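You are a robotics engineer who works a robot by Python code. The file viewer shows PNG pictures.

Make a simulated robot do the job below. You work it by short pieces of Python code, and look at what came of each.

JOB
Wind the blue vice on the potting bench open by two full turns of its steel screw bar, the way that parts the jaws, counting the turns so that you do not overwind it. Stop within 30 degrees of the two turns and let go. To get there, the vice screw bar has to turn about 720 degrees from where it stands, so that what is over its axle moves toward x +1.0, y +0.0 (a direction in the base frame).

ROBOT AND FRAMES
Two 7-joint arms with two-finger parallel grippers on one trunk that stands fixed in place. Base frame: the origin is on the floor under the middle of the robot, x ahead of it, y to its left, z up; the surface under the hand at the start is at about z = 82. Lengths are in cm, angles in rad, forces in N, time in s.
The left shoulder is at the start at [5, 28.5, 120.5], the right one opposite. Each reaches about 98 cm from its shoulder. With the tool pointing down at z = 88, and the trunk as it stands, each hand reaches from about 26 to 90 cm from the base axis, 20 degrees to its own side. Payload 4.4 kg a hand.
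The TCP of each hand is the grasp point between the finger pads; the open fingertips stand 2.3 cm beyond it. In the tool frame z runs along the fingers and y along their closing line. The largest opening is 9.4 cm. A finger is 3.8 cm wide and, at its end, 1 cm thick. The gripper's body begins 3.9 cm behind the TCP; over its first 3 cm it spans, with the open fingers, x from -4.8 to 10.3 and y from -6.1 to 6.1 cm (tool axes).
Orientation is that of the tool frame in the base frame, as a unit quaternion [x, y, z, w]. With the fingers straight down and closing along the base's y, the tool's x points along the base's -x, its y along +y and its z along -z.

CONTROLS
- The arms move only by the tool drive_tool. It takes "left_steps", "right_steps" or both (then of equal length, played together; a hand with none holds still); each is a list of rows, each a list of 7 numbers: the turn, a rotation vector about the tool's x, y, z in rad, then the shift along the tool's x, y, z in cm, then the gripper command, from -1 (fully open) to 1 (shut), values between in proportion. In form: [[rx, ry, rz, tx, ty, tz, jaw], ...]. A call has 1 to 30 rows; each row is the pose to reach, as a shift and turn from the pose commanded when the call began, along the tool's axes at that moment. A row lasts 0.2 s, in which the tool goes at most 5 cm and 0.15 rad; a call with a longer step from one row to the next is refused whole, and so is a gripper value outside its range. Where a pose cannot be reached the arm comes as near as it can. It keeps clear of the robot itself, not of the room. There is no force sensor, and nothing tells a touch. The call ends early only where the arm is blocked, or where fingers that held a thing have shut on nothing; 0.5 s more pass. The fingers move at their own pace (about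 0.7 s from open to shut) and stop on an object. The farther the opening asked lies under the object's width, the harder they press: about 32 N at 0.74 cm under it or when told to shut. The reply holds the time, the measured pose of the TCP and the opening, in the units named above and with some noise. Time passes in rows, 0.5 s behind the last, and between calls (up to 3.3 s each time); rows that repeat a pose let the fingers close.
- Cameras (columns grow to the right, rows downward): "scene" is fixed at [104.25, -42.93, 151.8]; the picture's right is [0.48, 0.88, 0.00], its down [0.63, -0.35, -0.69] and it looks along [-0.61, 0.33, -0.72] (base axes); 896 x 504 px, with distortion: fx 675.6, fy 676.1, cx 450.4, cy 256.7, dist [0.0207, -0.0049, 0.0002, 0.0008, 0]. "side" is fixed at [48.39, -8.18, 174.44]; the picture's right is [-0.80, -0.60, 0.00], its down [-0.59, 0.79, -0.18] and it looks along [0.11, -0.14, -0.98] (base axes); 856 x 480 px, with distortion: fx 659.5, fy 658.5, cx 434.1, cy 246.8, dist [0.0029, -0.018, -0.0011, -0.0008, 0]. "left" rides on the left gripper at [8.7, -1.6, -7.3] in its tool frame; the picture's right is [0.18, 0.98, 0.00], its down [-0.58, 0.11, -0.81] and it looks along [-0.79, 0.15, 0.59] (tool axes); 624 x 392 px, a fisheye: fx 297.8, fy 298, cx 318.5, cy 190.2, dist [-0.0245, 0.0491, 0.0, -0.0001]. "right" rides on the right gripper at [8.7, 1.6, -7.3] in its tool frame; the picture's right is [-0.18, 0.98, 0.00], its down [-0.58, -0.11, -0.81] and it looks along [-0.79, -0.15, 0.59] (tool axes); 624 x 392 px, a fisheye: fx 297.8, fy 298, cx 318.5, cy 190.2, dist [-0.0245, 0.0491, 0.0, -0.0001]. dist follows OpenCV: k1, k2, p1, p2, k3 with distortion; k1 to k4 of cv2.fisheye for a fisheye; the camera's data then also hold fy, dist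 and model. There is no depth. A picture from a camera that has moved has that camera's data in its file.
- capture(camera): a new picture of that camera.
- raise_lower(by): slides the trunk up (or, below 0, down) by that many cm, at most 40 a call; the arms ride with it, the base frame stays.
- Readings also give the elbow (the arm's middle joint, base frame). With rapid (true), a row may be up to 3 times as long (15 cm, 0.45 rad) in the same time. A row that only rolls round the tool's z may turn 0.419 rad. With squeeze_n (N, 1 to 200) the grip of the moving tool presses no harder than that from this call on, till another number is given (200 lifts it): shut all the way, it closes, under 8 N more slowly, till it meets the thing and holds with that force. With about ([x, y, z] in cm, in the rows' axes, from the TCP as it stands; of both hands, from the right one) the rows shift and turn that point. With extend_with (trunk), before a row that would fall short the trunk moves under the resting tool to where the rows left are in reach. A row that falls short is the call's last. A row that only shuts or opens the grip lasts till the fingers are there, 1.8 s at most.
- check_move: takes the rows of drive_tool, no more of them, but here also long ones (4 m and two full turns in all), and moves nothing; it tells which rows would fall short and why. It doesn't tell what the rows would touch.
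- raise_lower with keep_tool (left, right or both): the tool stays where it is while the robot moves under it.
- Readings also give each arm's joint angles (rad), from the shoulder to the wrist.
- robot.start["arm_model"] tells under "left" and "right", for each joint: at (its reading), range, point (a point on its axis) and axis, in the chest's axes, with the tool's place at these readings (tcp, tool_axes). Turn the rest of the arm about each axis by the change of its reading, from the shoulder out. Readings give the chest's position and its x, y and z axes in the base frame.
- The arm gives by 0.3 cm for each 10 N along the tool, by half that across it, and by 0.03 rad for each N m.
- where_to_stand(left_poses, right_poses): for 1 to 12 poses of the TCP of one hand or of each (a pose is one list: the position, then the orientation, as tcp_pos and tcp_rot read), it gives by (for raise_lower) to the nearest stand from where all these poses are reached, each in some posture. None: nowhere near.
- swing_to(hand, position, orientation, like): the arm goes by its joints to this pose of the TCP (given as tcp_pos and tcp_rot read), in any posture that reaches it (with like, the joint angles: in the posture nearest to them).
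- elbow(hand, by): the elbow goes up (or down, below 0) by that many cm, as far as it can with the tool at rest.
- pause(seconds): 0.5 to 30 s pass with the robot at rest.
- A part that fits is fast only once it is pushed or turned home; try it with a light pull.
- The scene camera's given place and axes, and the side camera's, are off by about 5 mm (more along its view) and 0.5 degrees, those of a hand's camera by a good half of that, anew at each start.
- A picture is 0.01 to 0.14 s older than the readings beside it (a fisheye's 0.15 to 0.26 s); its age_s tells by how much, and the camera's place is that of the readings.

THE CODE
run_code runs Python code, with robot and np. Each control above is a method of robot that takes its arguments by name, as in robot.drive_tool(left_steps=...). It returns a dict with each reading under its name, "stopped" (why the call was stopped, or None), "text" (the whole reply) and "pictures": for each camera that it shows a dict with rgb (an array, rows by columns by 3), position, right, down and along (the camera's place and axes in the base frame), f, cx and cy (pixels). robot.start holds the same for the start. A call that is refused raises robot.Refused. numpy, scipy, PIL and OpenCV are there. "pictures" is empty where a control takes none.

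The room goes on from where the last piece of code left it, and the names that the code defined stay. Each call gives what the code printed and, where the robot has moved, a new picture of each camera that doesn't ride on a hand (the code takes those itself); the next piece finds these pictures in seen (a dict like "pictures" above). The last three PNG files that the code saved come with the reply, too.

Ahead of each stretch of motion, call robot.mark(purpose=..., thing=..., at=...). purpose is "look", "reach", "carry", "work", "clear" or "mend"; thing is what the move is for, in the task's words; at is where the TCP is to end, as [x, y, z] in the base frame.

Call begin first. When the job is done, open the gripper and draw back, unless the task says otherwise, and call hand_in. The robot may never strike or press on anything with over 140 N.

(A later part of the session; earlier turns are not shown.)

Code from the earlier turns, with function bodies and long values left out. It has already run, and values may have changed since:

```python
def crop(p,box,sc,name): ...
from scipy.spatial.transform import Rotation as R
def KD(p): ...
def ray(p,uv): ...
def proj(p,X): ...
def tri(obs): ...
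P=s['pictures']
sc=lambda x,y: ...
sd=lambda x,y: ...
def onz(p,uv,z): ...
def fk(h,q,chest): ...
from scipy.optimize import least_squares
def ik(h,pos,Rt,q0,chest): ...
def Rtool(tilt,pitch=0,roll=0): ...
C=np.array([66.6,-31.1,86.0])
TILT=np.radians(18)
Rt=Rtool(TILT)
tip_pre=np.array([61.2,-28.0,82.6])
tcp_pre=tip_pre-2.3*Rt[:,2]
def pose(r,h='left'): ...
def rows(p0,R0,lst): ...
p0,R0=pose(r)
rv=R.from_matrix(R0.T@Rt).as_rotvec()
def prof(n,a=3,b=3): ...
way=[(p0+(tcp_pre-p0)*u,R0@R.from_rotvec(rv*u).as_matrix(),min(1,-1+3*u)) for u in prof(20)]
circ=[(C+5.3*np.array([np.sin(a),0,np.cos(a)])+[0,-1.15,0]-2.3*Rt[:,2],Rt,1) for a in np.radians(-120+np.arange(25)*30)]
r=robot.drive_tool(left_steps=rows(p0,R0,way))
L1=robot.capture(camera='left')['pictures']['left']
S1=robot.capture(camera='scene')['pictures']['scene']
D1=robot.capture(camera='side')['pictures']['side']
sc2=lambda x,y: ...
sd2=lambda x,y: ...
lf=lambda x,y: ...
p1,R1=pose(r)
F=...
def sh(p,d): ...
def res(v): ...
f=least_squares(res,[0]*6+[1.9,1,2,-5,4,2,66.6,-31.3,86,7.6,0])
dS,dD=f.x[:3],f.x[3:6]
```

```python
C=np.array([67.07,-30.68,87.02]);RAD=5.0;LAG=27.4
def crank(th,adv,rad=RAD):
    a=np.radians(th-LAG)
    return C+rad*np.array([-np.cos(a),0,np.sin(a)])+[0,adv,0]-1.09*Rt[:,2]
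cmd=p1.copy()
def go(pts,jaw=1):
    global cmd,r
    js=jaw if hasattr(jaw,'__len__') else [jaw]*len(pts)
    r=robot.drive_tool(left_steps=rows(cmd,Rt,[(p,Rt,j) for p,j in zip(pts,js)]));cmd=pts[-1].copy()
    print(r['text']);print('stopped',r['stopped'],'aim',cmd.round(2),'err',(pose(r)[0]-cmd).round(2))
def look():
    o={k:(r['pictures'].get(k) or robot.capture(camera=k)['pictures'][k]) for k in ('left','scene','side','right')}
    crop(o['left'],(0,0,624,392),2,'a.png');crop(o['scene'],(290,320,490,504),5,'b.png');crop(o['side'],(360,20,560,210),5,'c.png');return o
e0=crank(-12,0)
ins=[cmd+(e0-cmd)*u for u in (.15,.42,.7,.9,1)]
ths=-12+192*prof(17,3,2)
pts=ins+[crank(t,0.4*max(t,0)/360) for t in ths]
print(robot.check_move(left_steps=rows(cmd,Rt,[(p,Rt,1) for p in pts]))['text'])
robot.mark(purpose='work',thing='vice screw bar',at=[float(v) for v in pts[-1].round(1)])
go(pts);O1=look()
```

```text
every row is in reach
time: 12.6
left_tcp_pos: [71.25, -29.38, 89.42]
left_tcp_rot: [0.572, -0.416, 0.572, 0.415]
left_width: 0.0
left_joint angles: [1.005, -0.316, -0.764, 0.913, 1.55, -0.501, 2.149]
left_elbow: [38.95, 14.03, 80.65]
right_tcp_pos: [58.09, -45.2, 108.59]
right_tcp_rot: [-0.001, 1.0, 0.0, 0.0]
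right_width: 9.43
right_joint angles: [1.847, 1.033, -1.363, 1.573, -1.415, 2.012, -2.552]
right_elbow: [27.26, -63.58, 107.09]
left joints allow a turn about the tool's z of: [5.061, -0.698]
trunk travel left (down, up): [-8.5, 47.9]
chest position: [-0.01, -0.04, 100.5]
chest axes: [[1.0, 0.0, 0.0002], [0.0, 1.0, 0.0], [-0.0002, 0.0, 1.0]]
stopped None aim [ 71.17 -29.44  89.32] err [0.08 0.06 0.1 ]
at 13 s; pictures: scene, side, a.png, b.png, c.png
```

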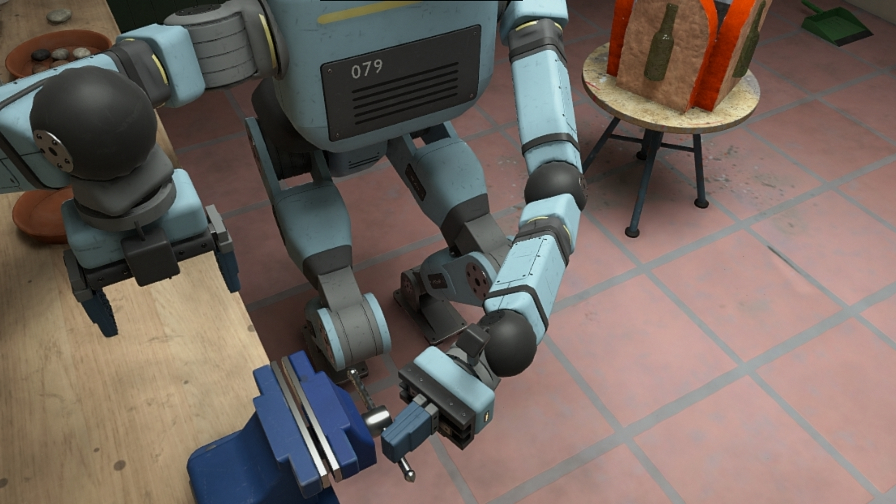

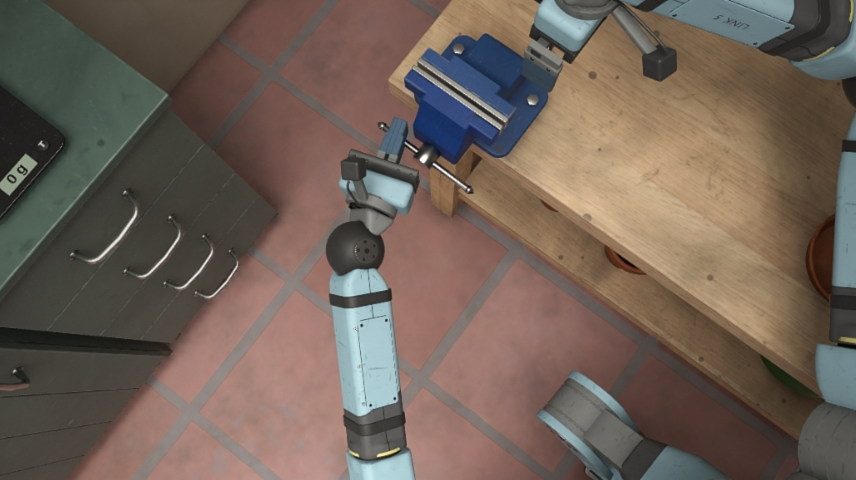

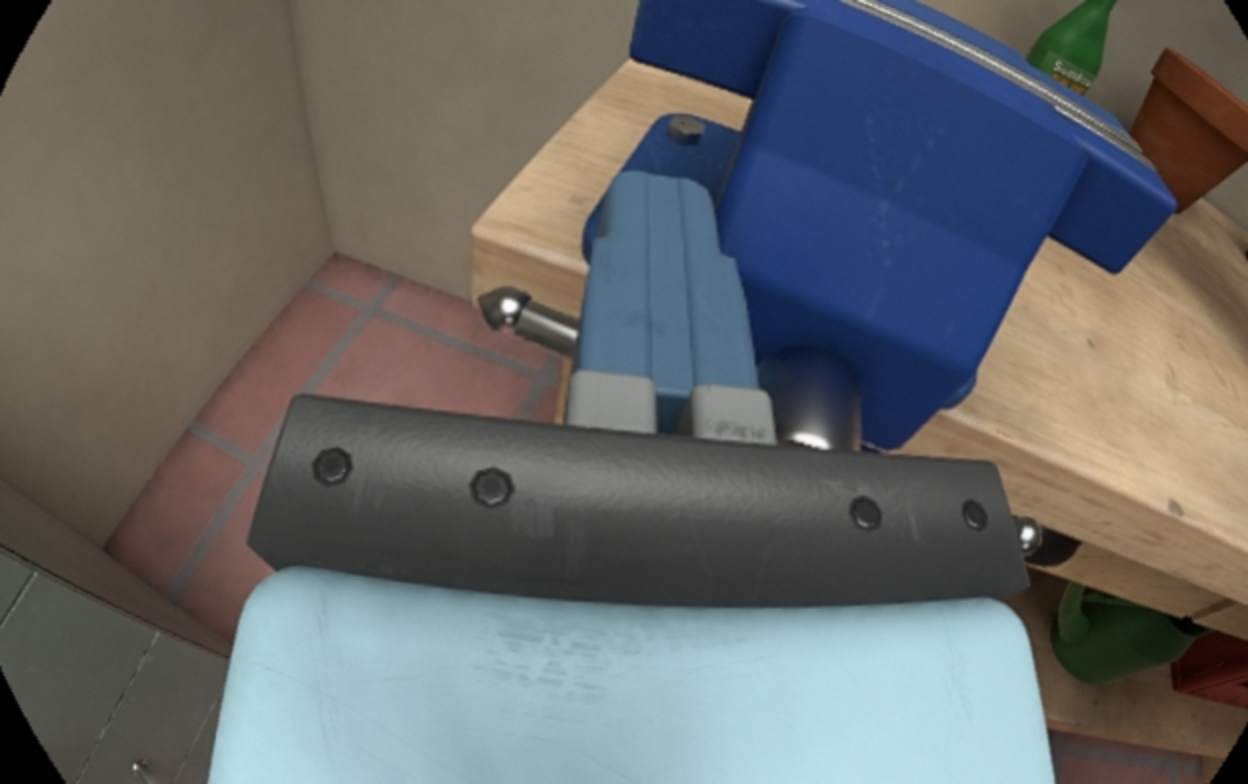

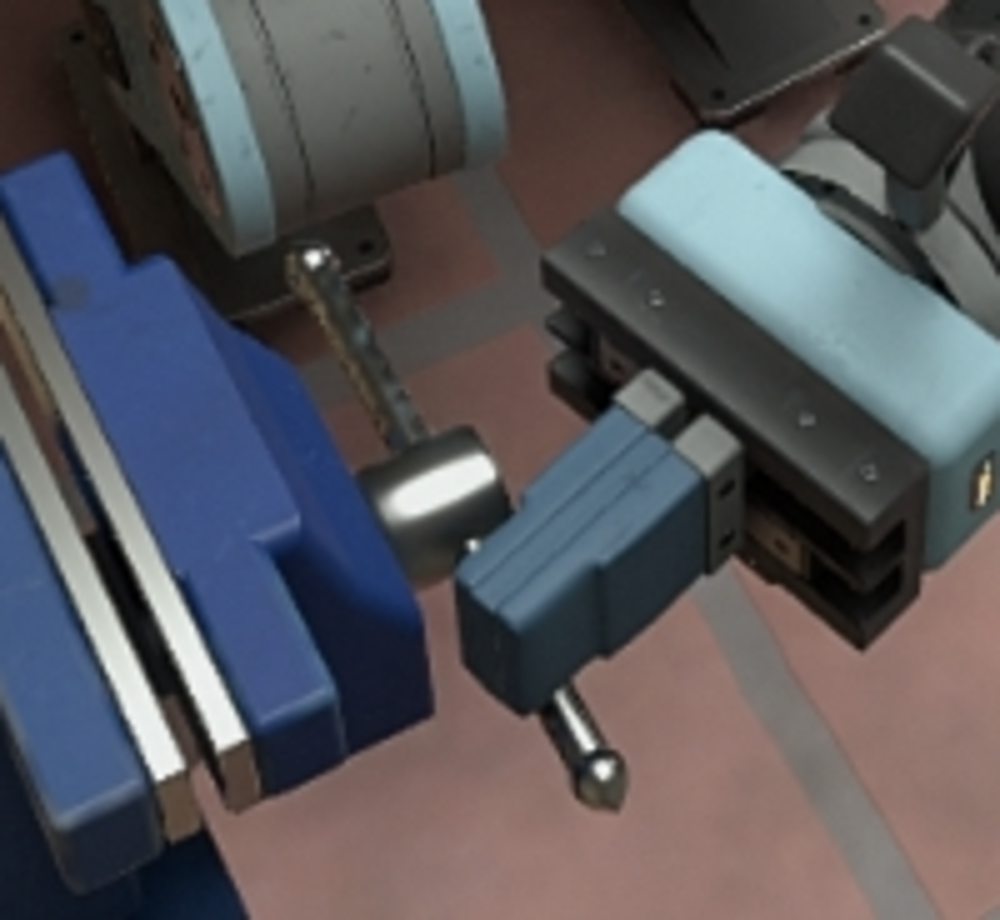

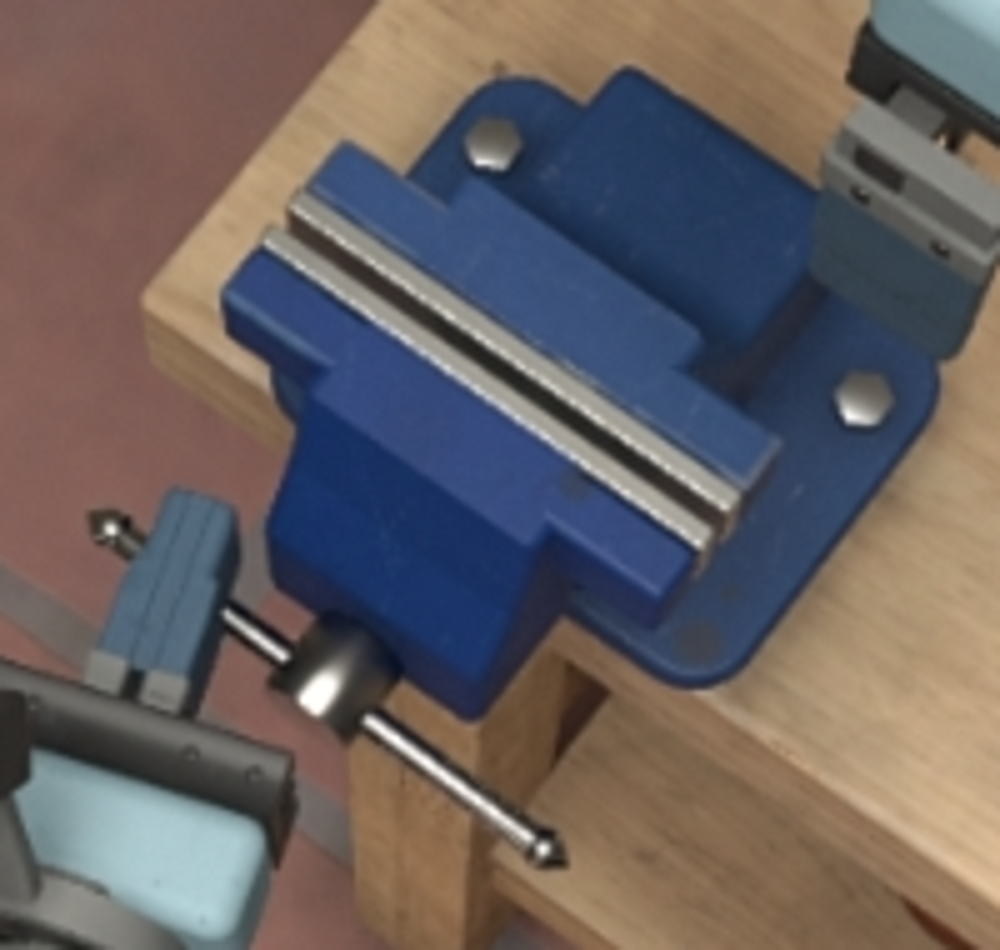

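```python
SS,DD=sh(S1,dS),sh(D1,dD)
def bar(ns,nd,fs,fd):
    a,ea=tri([(SS,sc2(*ns)),(DD,sd(*nd))]);b,eb=tri([(SS,sc2(*fs)),(DD,sd(*fd))])
    print(a,ea,b,eb,'mid',((a+b)/2).round(2),'angle',round(np.degrees(np.arctan2(a[2]-b[2],b[0]-a[0])),1))
bar((298,257),(550,836),(588,797),(118,526))
bar((312,267),(543,847),(600,779),(109,527))
# travel of the moving jaw, from a rectified strip across the jaws' tops
from scipy.ndimage import map_coordinates
ys=np.arange(-41,-32,0.02)
def strip(p,cam):
    g=p['rgb'][...,0].astype(float);o=[]
    for x in np.arange(68,73,.25):
        uv=proj(cam,np.stack([np.full_like(ys,x),ys,np.full_like(ys,94.8)],1));o.append(map_coordinates(g,[uv[:,1],uv[:,0]],order=1))
    return np.mean(o,0)
def jaws(o):
    for k,cam in (('scene',SS),('side',DD)):
        v=strip(o[k],cam);th=(v.max()+np.median(v))/2;print(k,ys[1:][np.diff((v>th).astype(int))!=0].round(2))
jaws(P);jaws(O1)
```

```text
[ 59.58 -30.7   87.02] [0.03, 0.03] [ 74.55 -30.67  86.94] [0.09, 0.09] mid [ 67.06 -30.68  86.98] angle 0.3
[ 59.63 -30.45  86.49] [0.01, 0.01] [ 74.57 -30.37  87.48] [0.08, 0.08] mid [ 67.1  -30.41  86.98] angle -3.8
scene [-38.7  -38.14 -37.78 -37.24]
side [-38.8  -38.2  -37.88 -37.32]
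scene [-38.7  -38.14 -37.5  -36.94]
side [-38.8  -38.2  -37.6  -37.02]
at 13 s; pictures: none, as the robot has not moved
```

```python
PITCH=0.58
pts=[crank(t,PITCH*t/360-0.05) for t in 180+180*prof(15,2,2)]
robot.mark(purpose='work',thing='vice screw bar',at=[float(v) for v in pts[-1].round(1)])
go(pts);O2=look();jaws(O2)
```

```text
time: 16.1
left_tcp_pos: [62.4, -29.1, 84.58]
left_tcp_rot: [0.574, -0.415, 0.572, 0.414]
left_width: 0.0
left_joint angles: [0.819, -0.213, -0.906, 1.243, 1.223, -0.414, 2.498]
left_elbow: [35.66, 17.98, 73.65]
right_tcp_pos: [58.13, -45.21, 108.59]
right_tcp_rot: [-0.001, 1.0, 0.0, 0.0]
right_width: 9.43
right_joint angles: [1.848, 1.033, -1.363, 1.571, -1.414, 2.014, -2.552]
right_elbow: [27.5, -63.68, 107.16]
left joints allow a turn about the tool's z of: [6.283, -0.524]
trunk travel left (down, up): [-8.5, 47.9]
chest position: [-0.0, -0.06, 100.43]
chest axes: [[1.0, 0.0, -0.0003], [0.0, 1.0, 0.0001], [0.0003, -0.0001, 1.0]]
stopped None aim [ 62.29 -29.11  84.72] err [ 0.11  0.01 -0.14]
scene [-38.7  -38.14 -37.18 -36.64]
side [-38.78 -38.18 -37.3  -36.72]
at 16 s; pictures: scene, side, a.png, b.png, c.png
```

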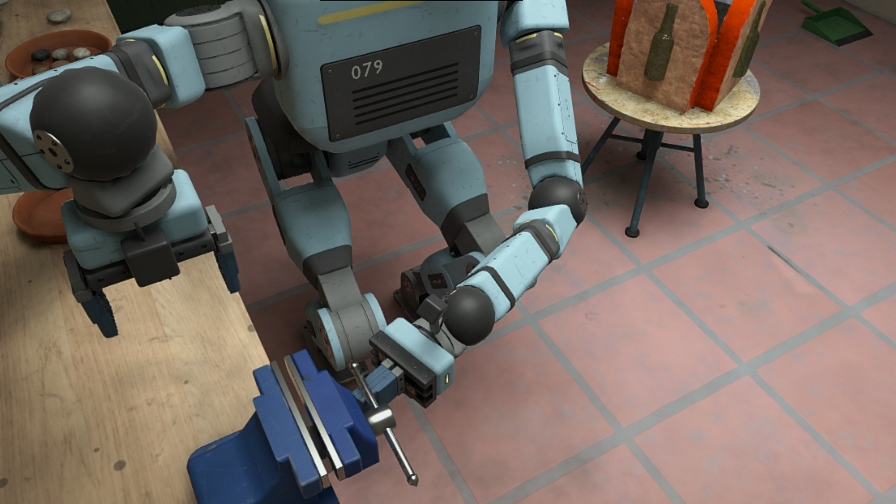

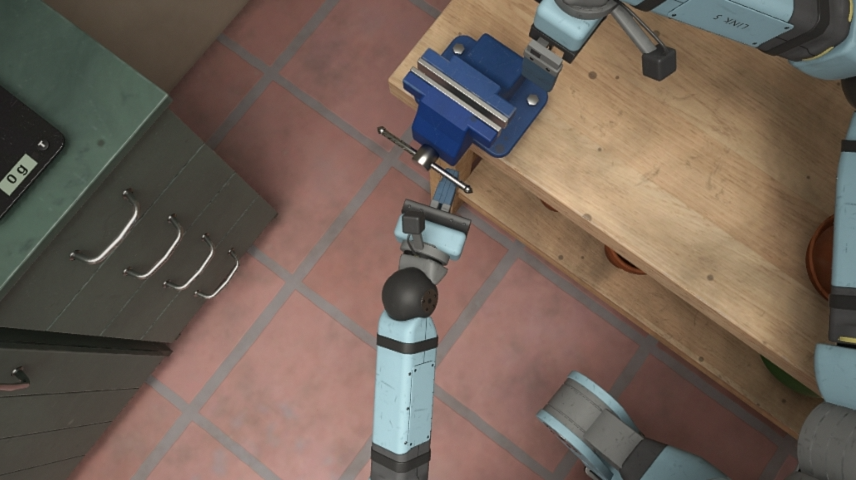

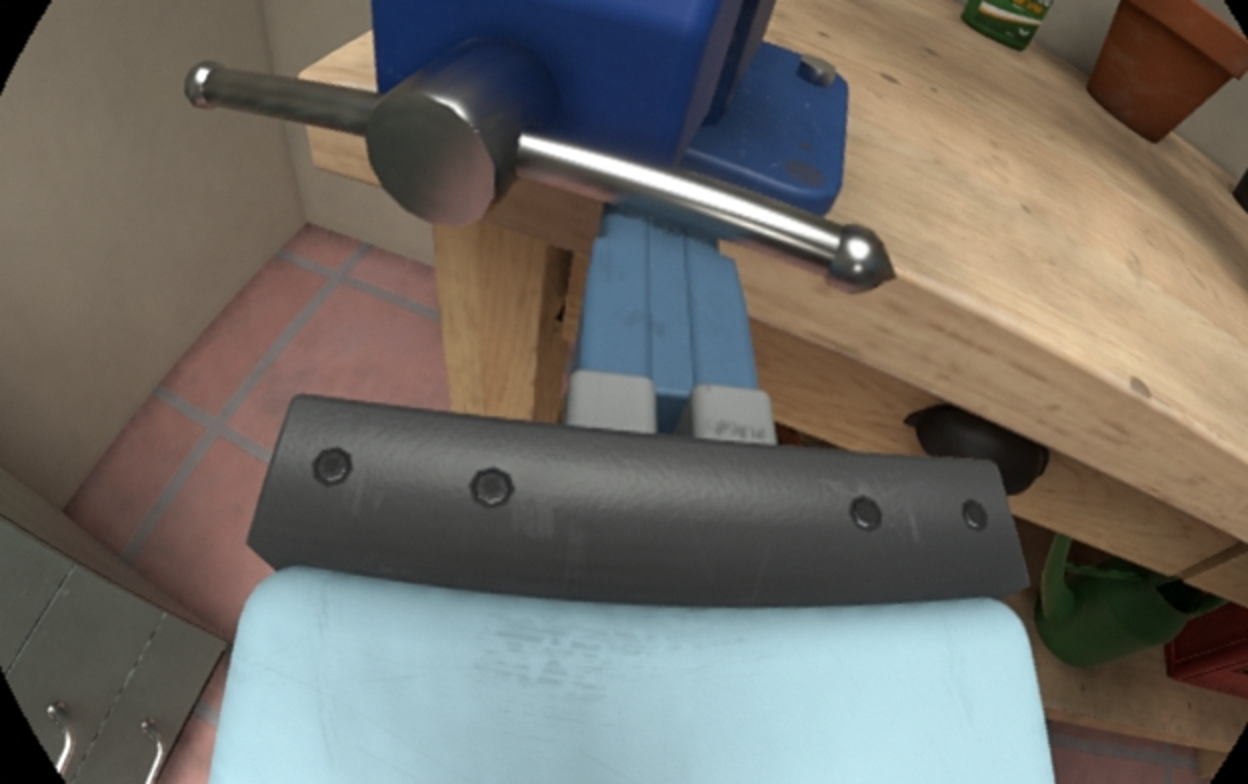

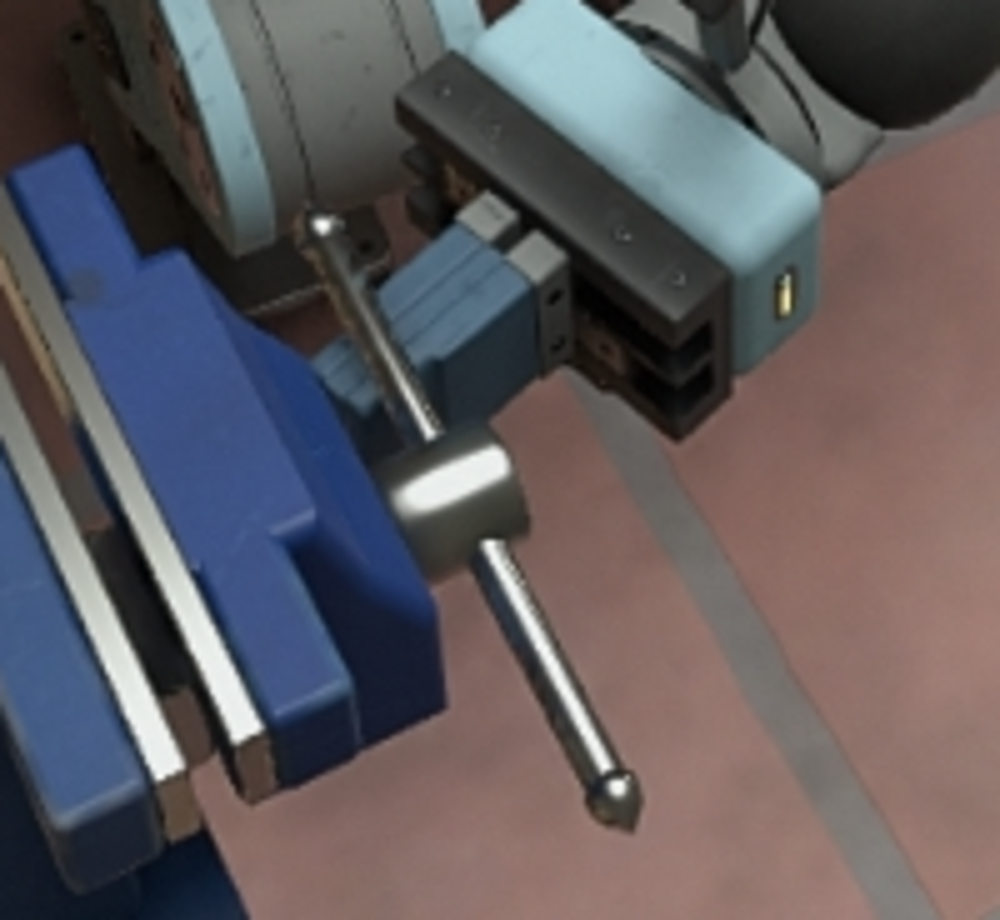

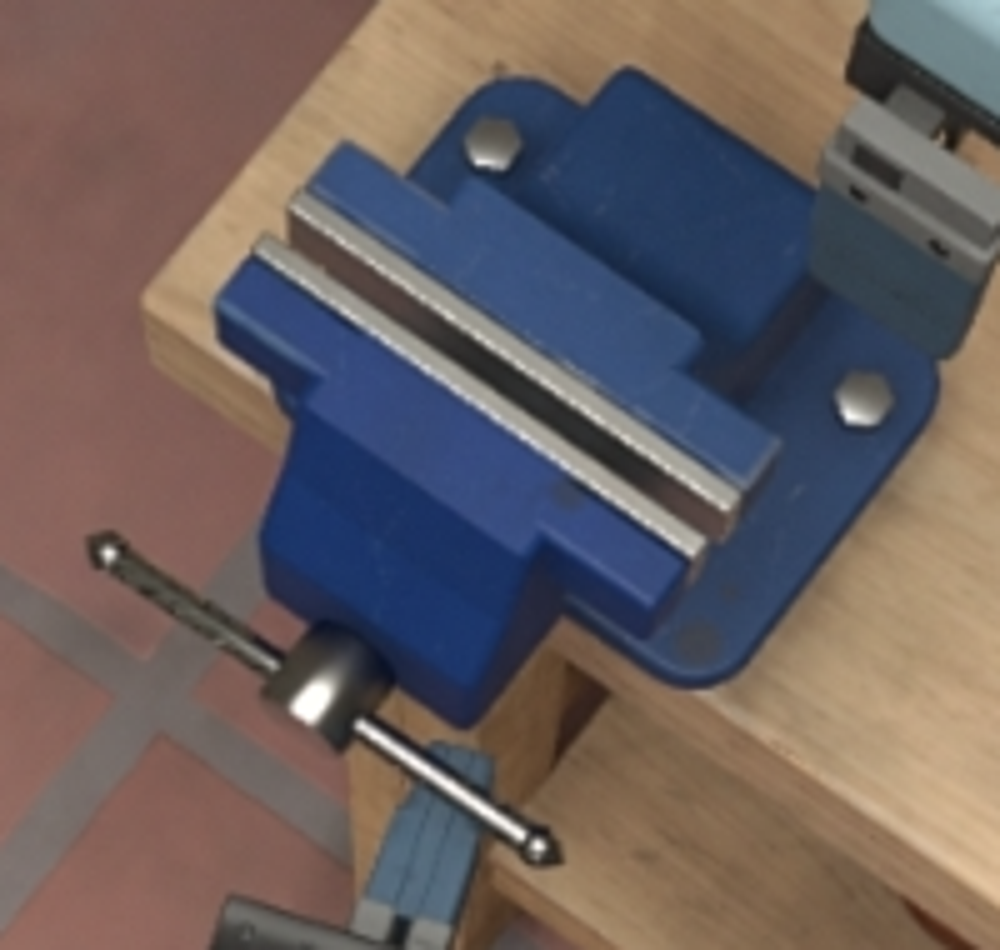

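```python
bar((320,231),(538,845),(615,799),(107,551))
PITCH=0.6
pts=[crank(t,PITCH*t/360-0.07) for t in 360+358*prof(27,2,3)]
robot.mark(purpose='work',thing='vice screw bar',at=[float(v) for v in pts[-1].round(1)])
go(pts);O3=look();jaws(O3)
```

```text
[ 59.62 -30.11  87.71] [0.01, 0.01] [ 74.55 -30.08  86.26] [0.08, 0.08] mid [ 67.08 -30.1   86.98] angle 5.5
time: 22.0
left_tcp_pos: [62.44, -28.56, 84.4]
left_tcp_rot: [0.573, -0.416, 0.572, 0.415]
left_width: 0.0
left_joint angles: [0.838, -0.185, -0.941, 1.251, 1.253, -0.387, 2.512]
left_elbow: [36.2, 19.37, 74.02]
right_tcp_pos: [58.14, -45.21, 108.56]
right_tcp_rot: [-0.001, 1.0, 0.0, 0.0]
right_width: 9.43
right_joint angles: [1.847, 1.033, -1.363, 1.573, -1.415, 2.012, -2.552]
right_elbow: [27.45, -63.56, 107.47]
left joints allow a turn about the tool's z of: [6.283, -0.524]
trunk travel left (down, up): [-8.5, 47.9]
chest position: [0.03, 0.11, 100.57]
chest axes: [[1.0, 0.0, -0.0004], [0.0, 1.0, 0.0002], [0.0004, -0.0002, 1.0]]
stopped None aim [ 62.38 -28.52  84.57] err [ 0.06 -0.04 -0.17]
scene [-38.7  -38.14 -37.98 -37.92 -36.58 -36.04]
side [-38.78 -38.18 -36.7  -36.12]
at 22 s; pictures: scene, side, a.png, b.png, c.png
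```

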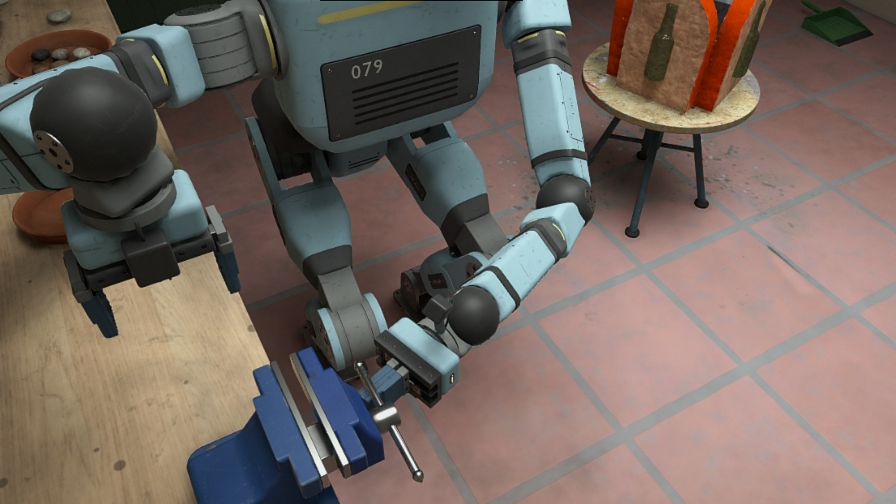

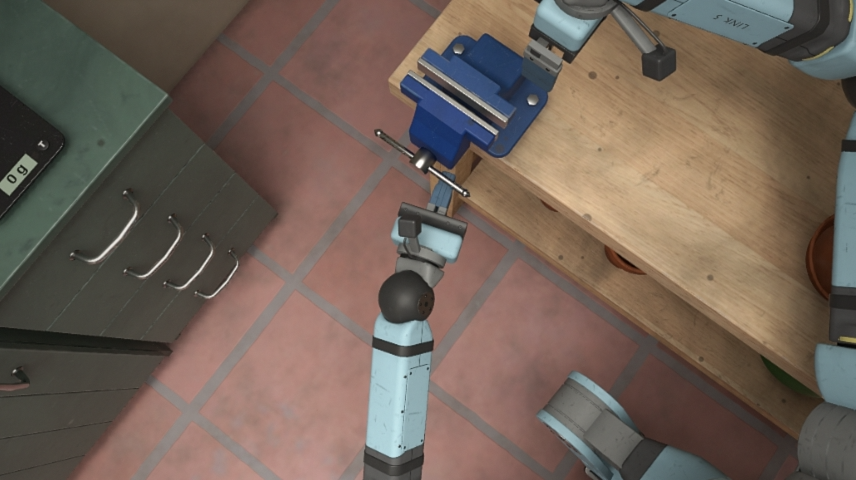

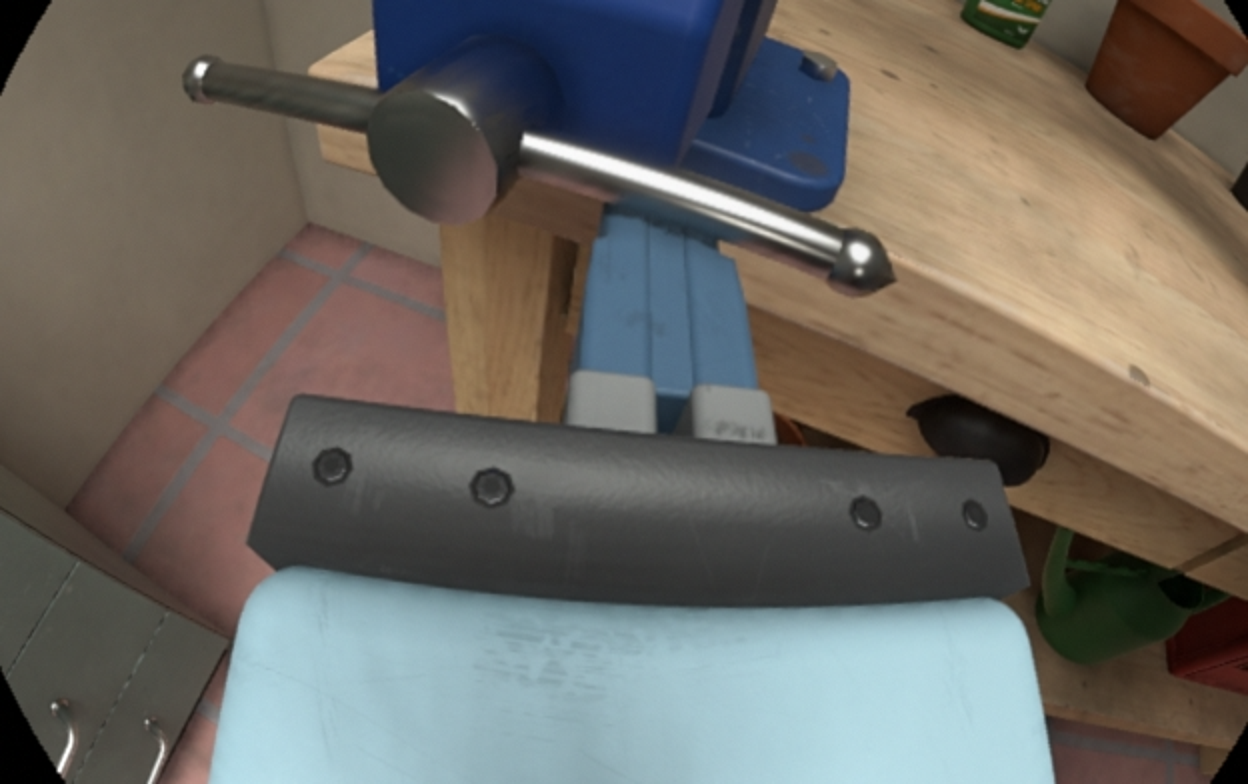

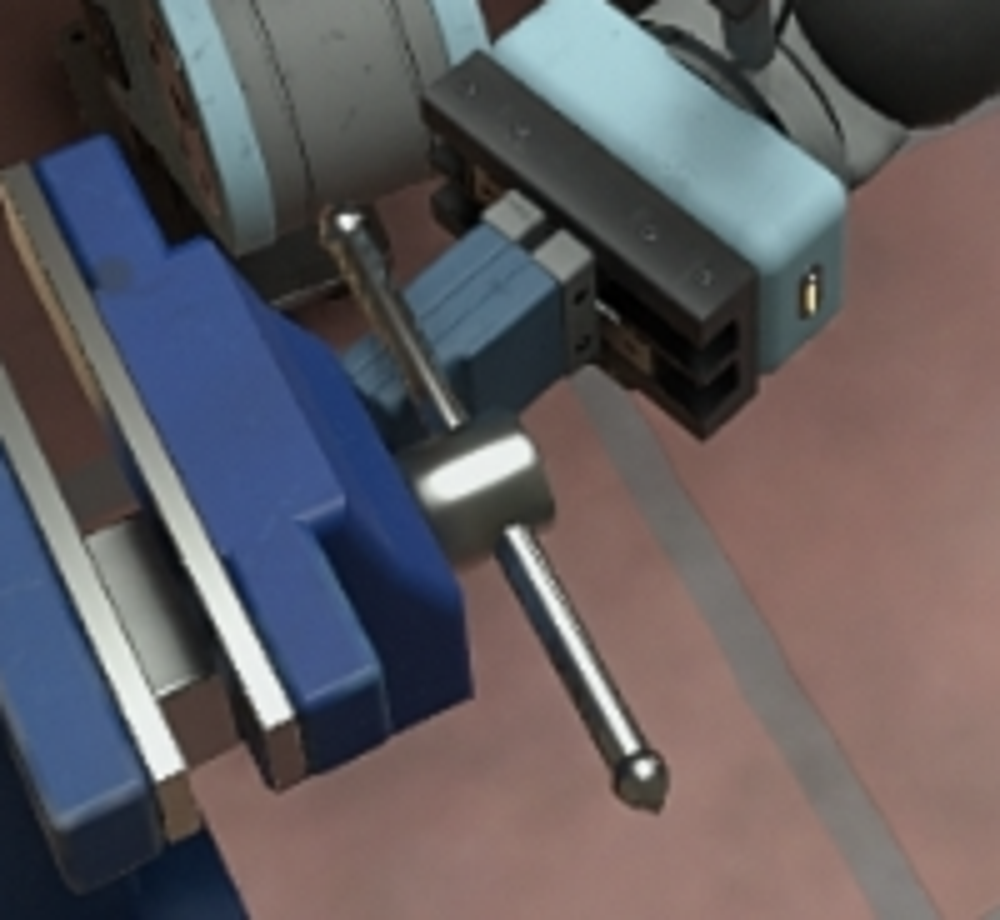

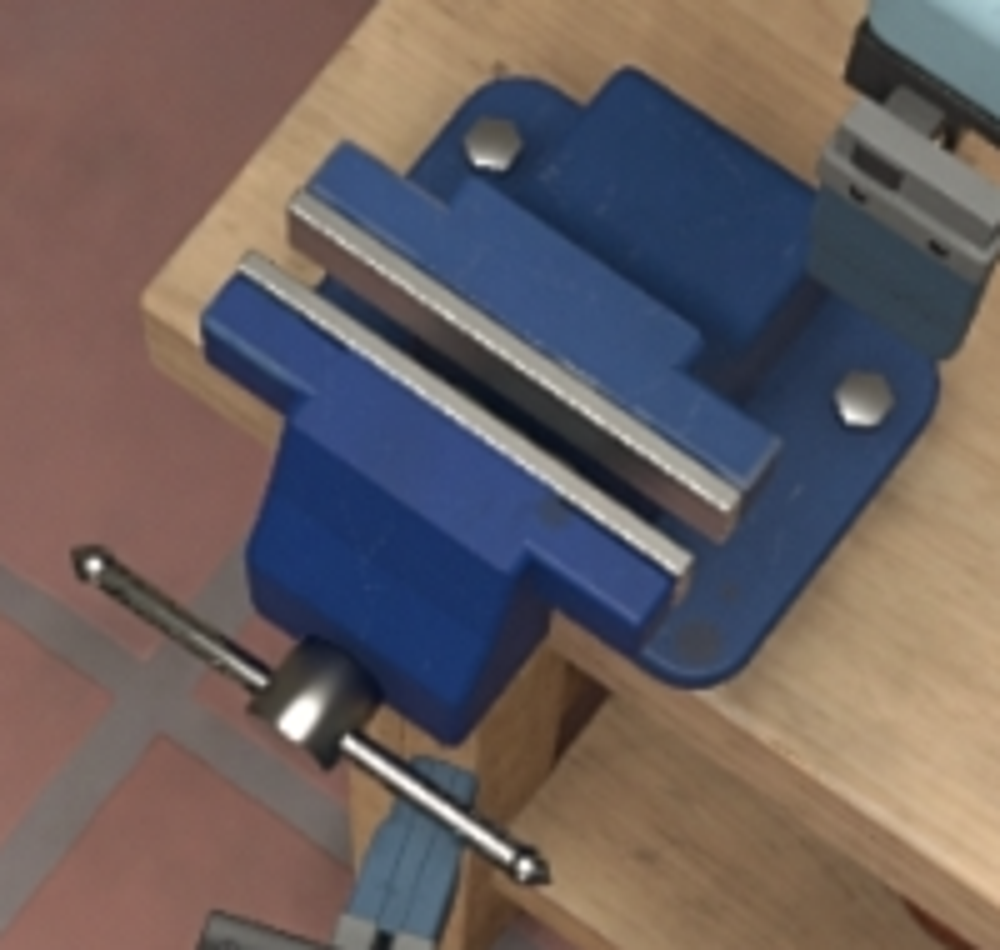

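```python
bar((344,227),(524,864),(641,780),(92,566))
back=np.array([.1,.7,2,4,6.5,9,11.5,13.5,15,16]);dn=np.array([.35,.7,.9,1,1,1,1,1,1,1])
pts=[cmd-b*Rt[:,2]-[0,0,d] for b,d in zip(back,dn)]
js=[1,1,1,1,.4,-.3,-1,-1,-1,-1]
ck=robot.check_move(left_steps=rows(cmd,Rt,[(p,Rt,j) for p,j in zip(pts,js)]))['text'];print(ck)
if 'every row' in ck:
    robot.mark(purpose='clear',thing='vice screw bar',at=[float(v) for v in pts[-1].round(1)])
    go(pts,js);O4=look();jaws(O4)
```

```text
[ 59.64 -29.53  87.48] [0.03, 0.03] [ 74.54 -29.45  86.47] [0.07, 0.07] mid [ 67.09 -29.49  86.98] angle 3.9
every row is in reach
time: 24.3
left_tcp_pos: [57.47, -13.19, 83.71]
left_tcp_rot: [0.572, -0.419, 0.57, 0.416]
left_width: 9.41
left_joint angles: [0.67, 0.145, -0.878, 1.709, 1.183, -0.492, 2.658]
left_elbow: [31.84, 32.96, 68.26]
right_tcp_pos: [58.1, -45.19, 108.61]
right_tcp_rot: [-0.001, 1.0, 0.0, 0.0]
right_width: 9.43
right_joint angles: [1.847, 1.033, -1.363, 1.573, -1.415, 2.012, -2.552]
right_elbow: [27.45, -63.56, 107.47]
left joints allow a turn about the tool's z of: [6.283, -0.349]
trunk travel left (down, up): [-8.5, 47.9]
chest position: [-0.01, 0.12, 100.62]
chest axes: [[1.0, 0.0, 0.0002], [0.0, 1.0, 0.0], [-0.0002, 0.0, 1.0]]
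stopped None aim [ 57.43 -13.3   83.57] err [0.04 0.11 0.14]
scene [-38.7  -38.14 -37.98 -37.92 -36.58 -36.04]
side [-38.78 -38.18 -36.7  -36.12]
at 24 s; pictures: scene, side, a.png, b.png, c.png
```

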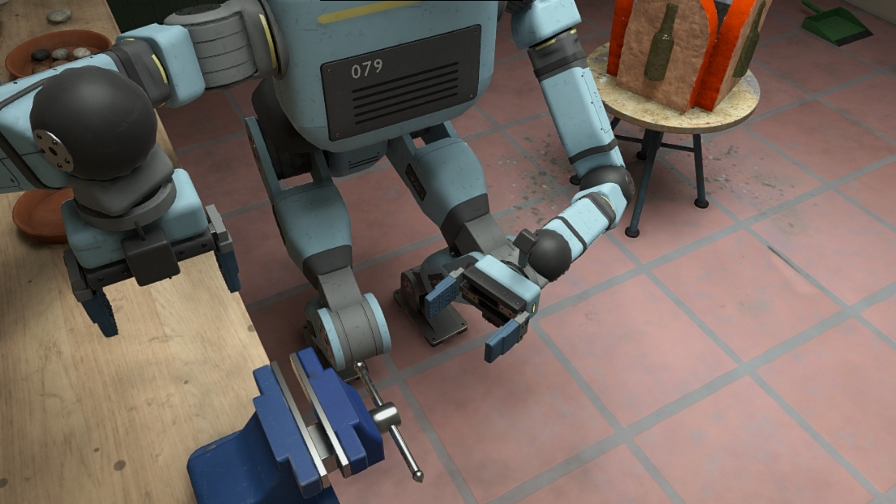

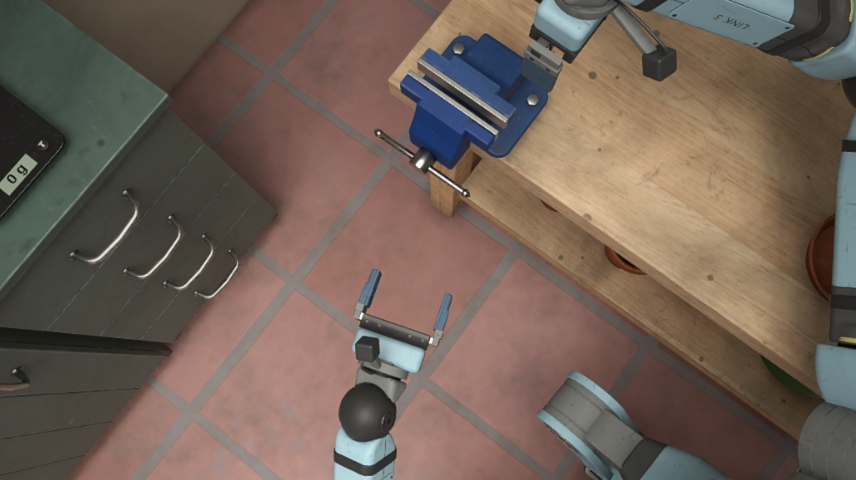

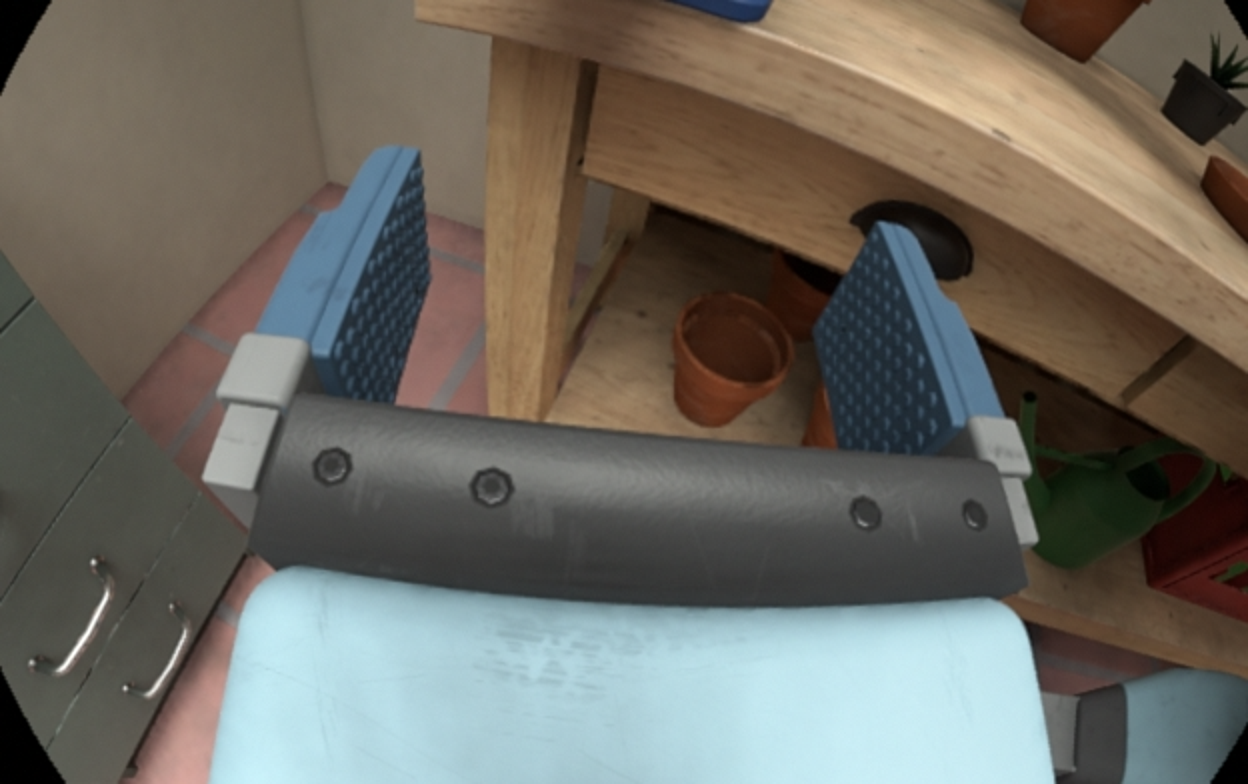

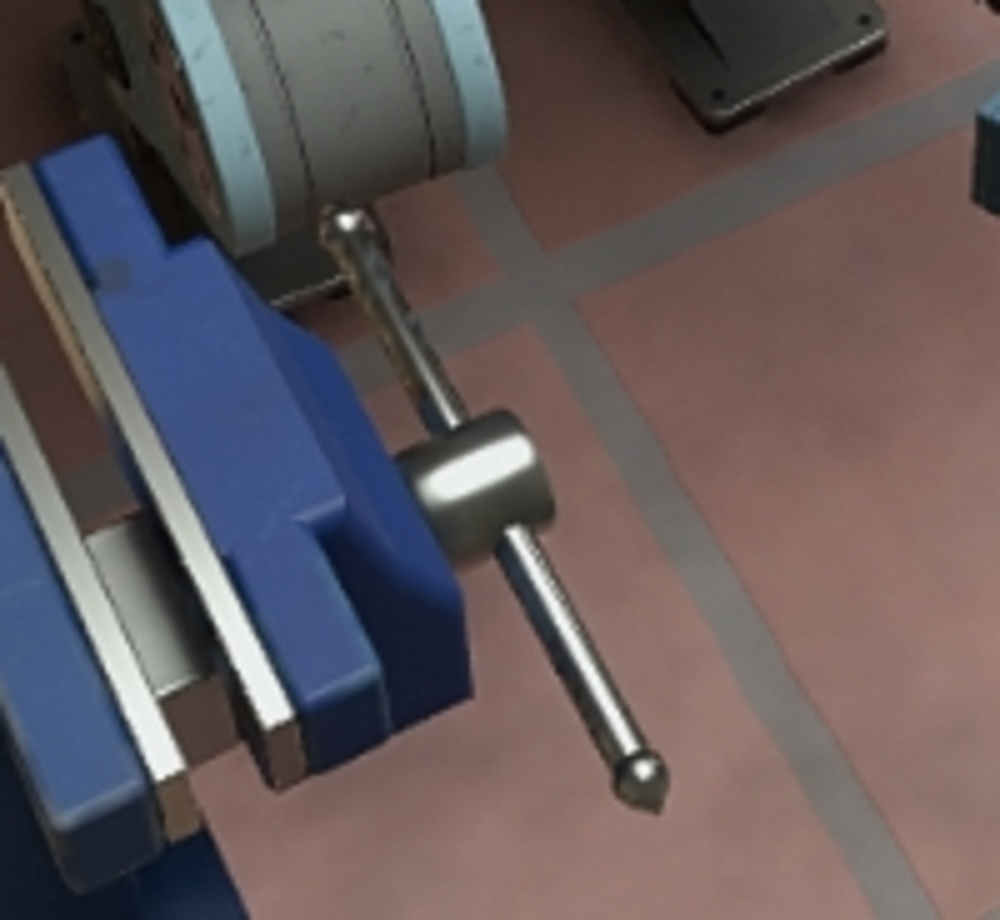

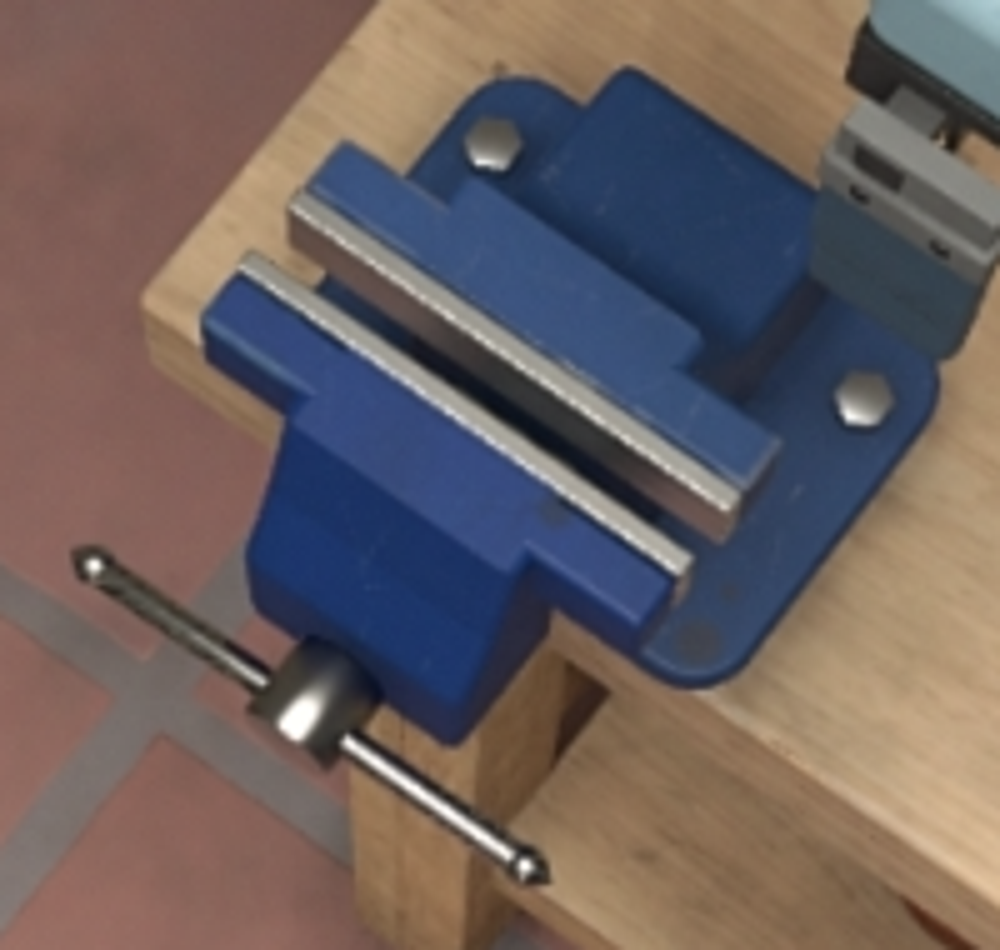

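Request:
hand_in()

```text
Handed in.
```

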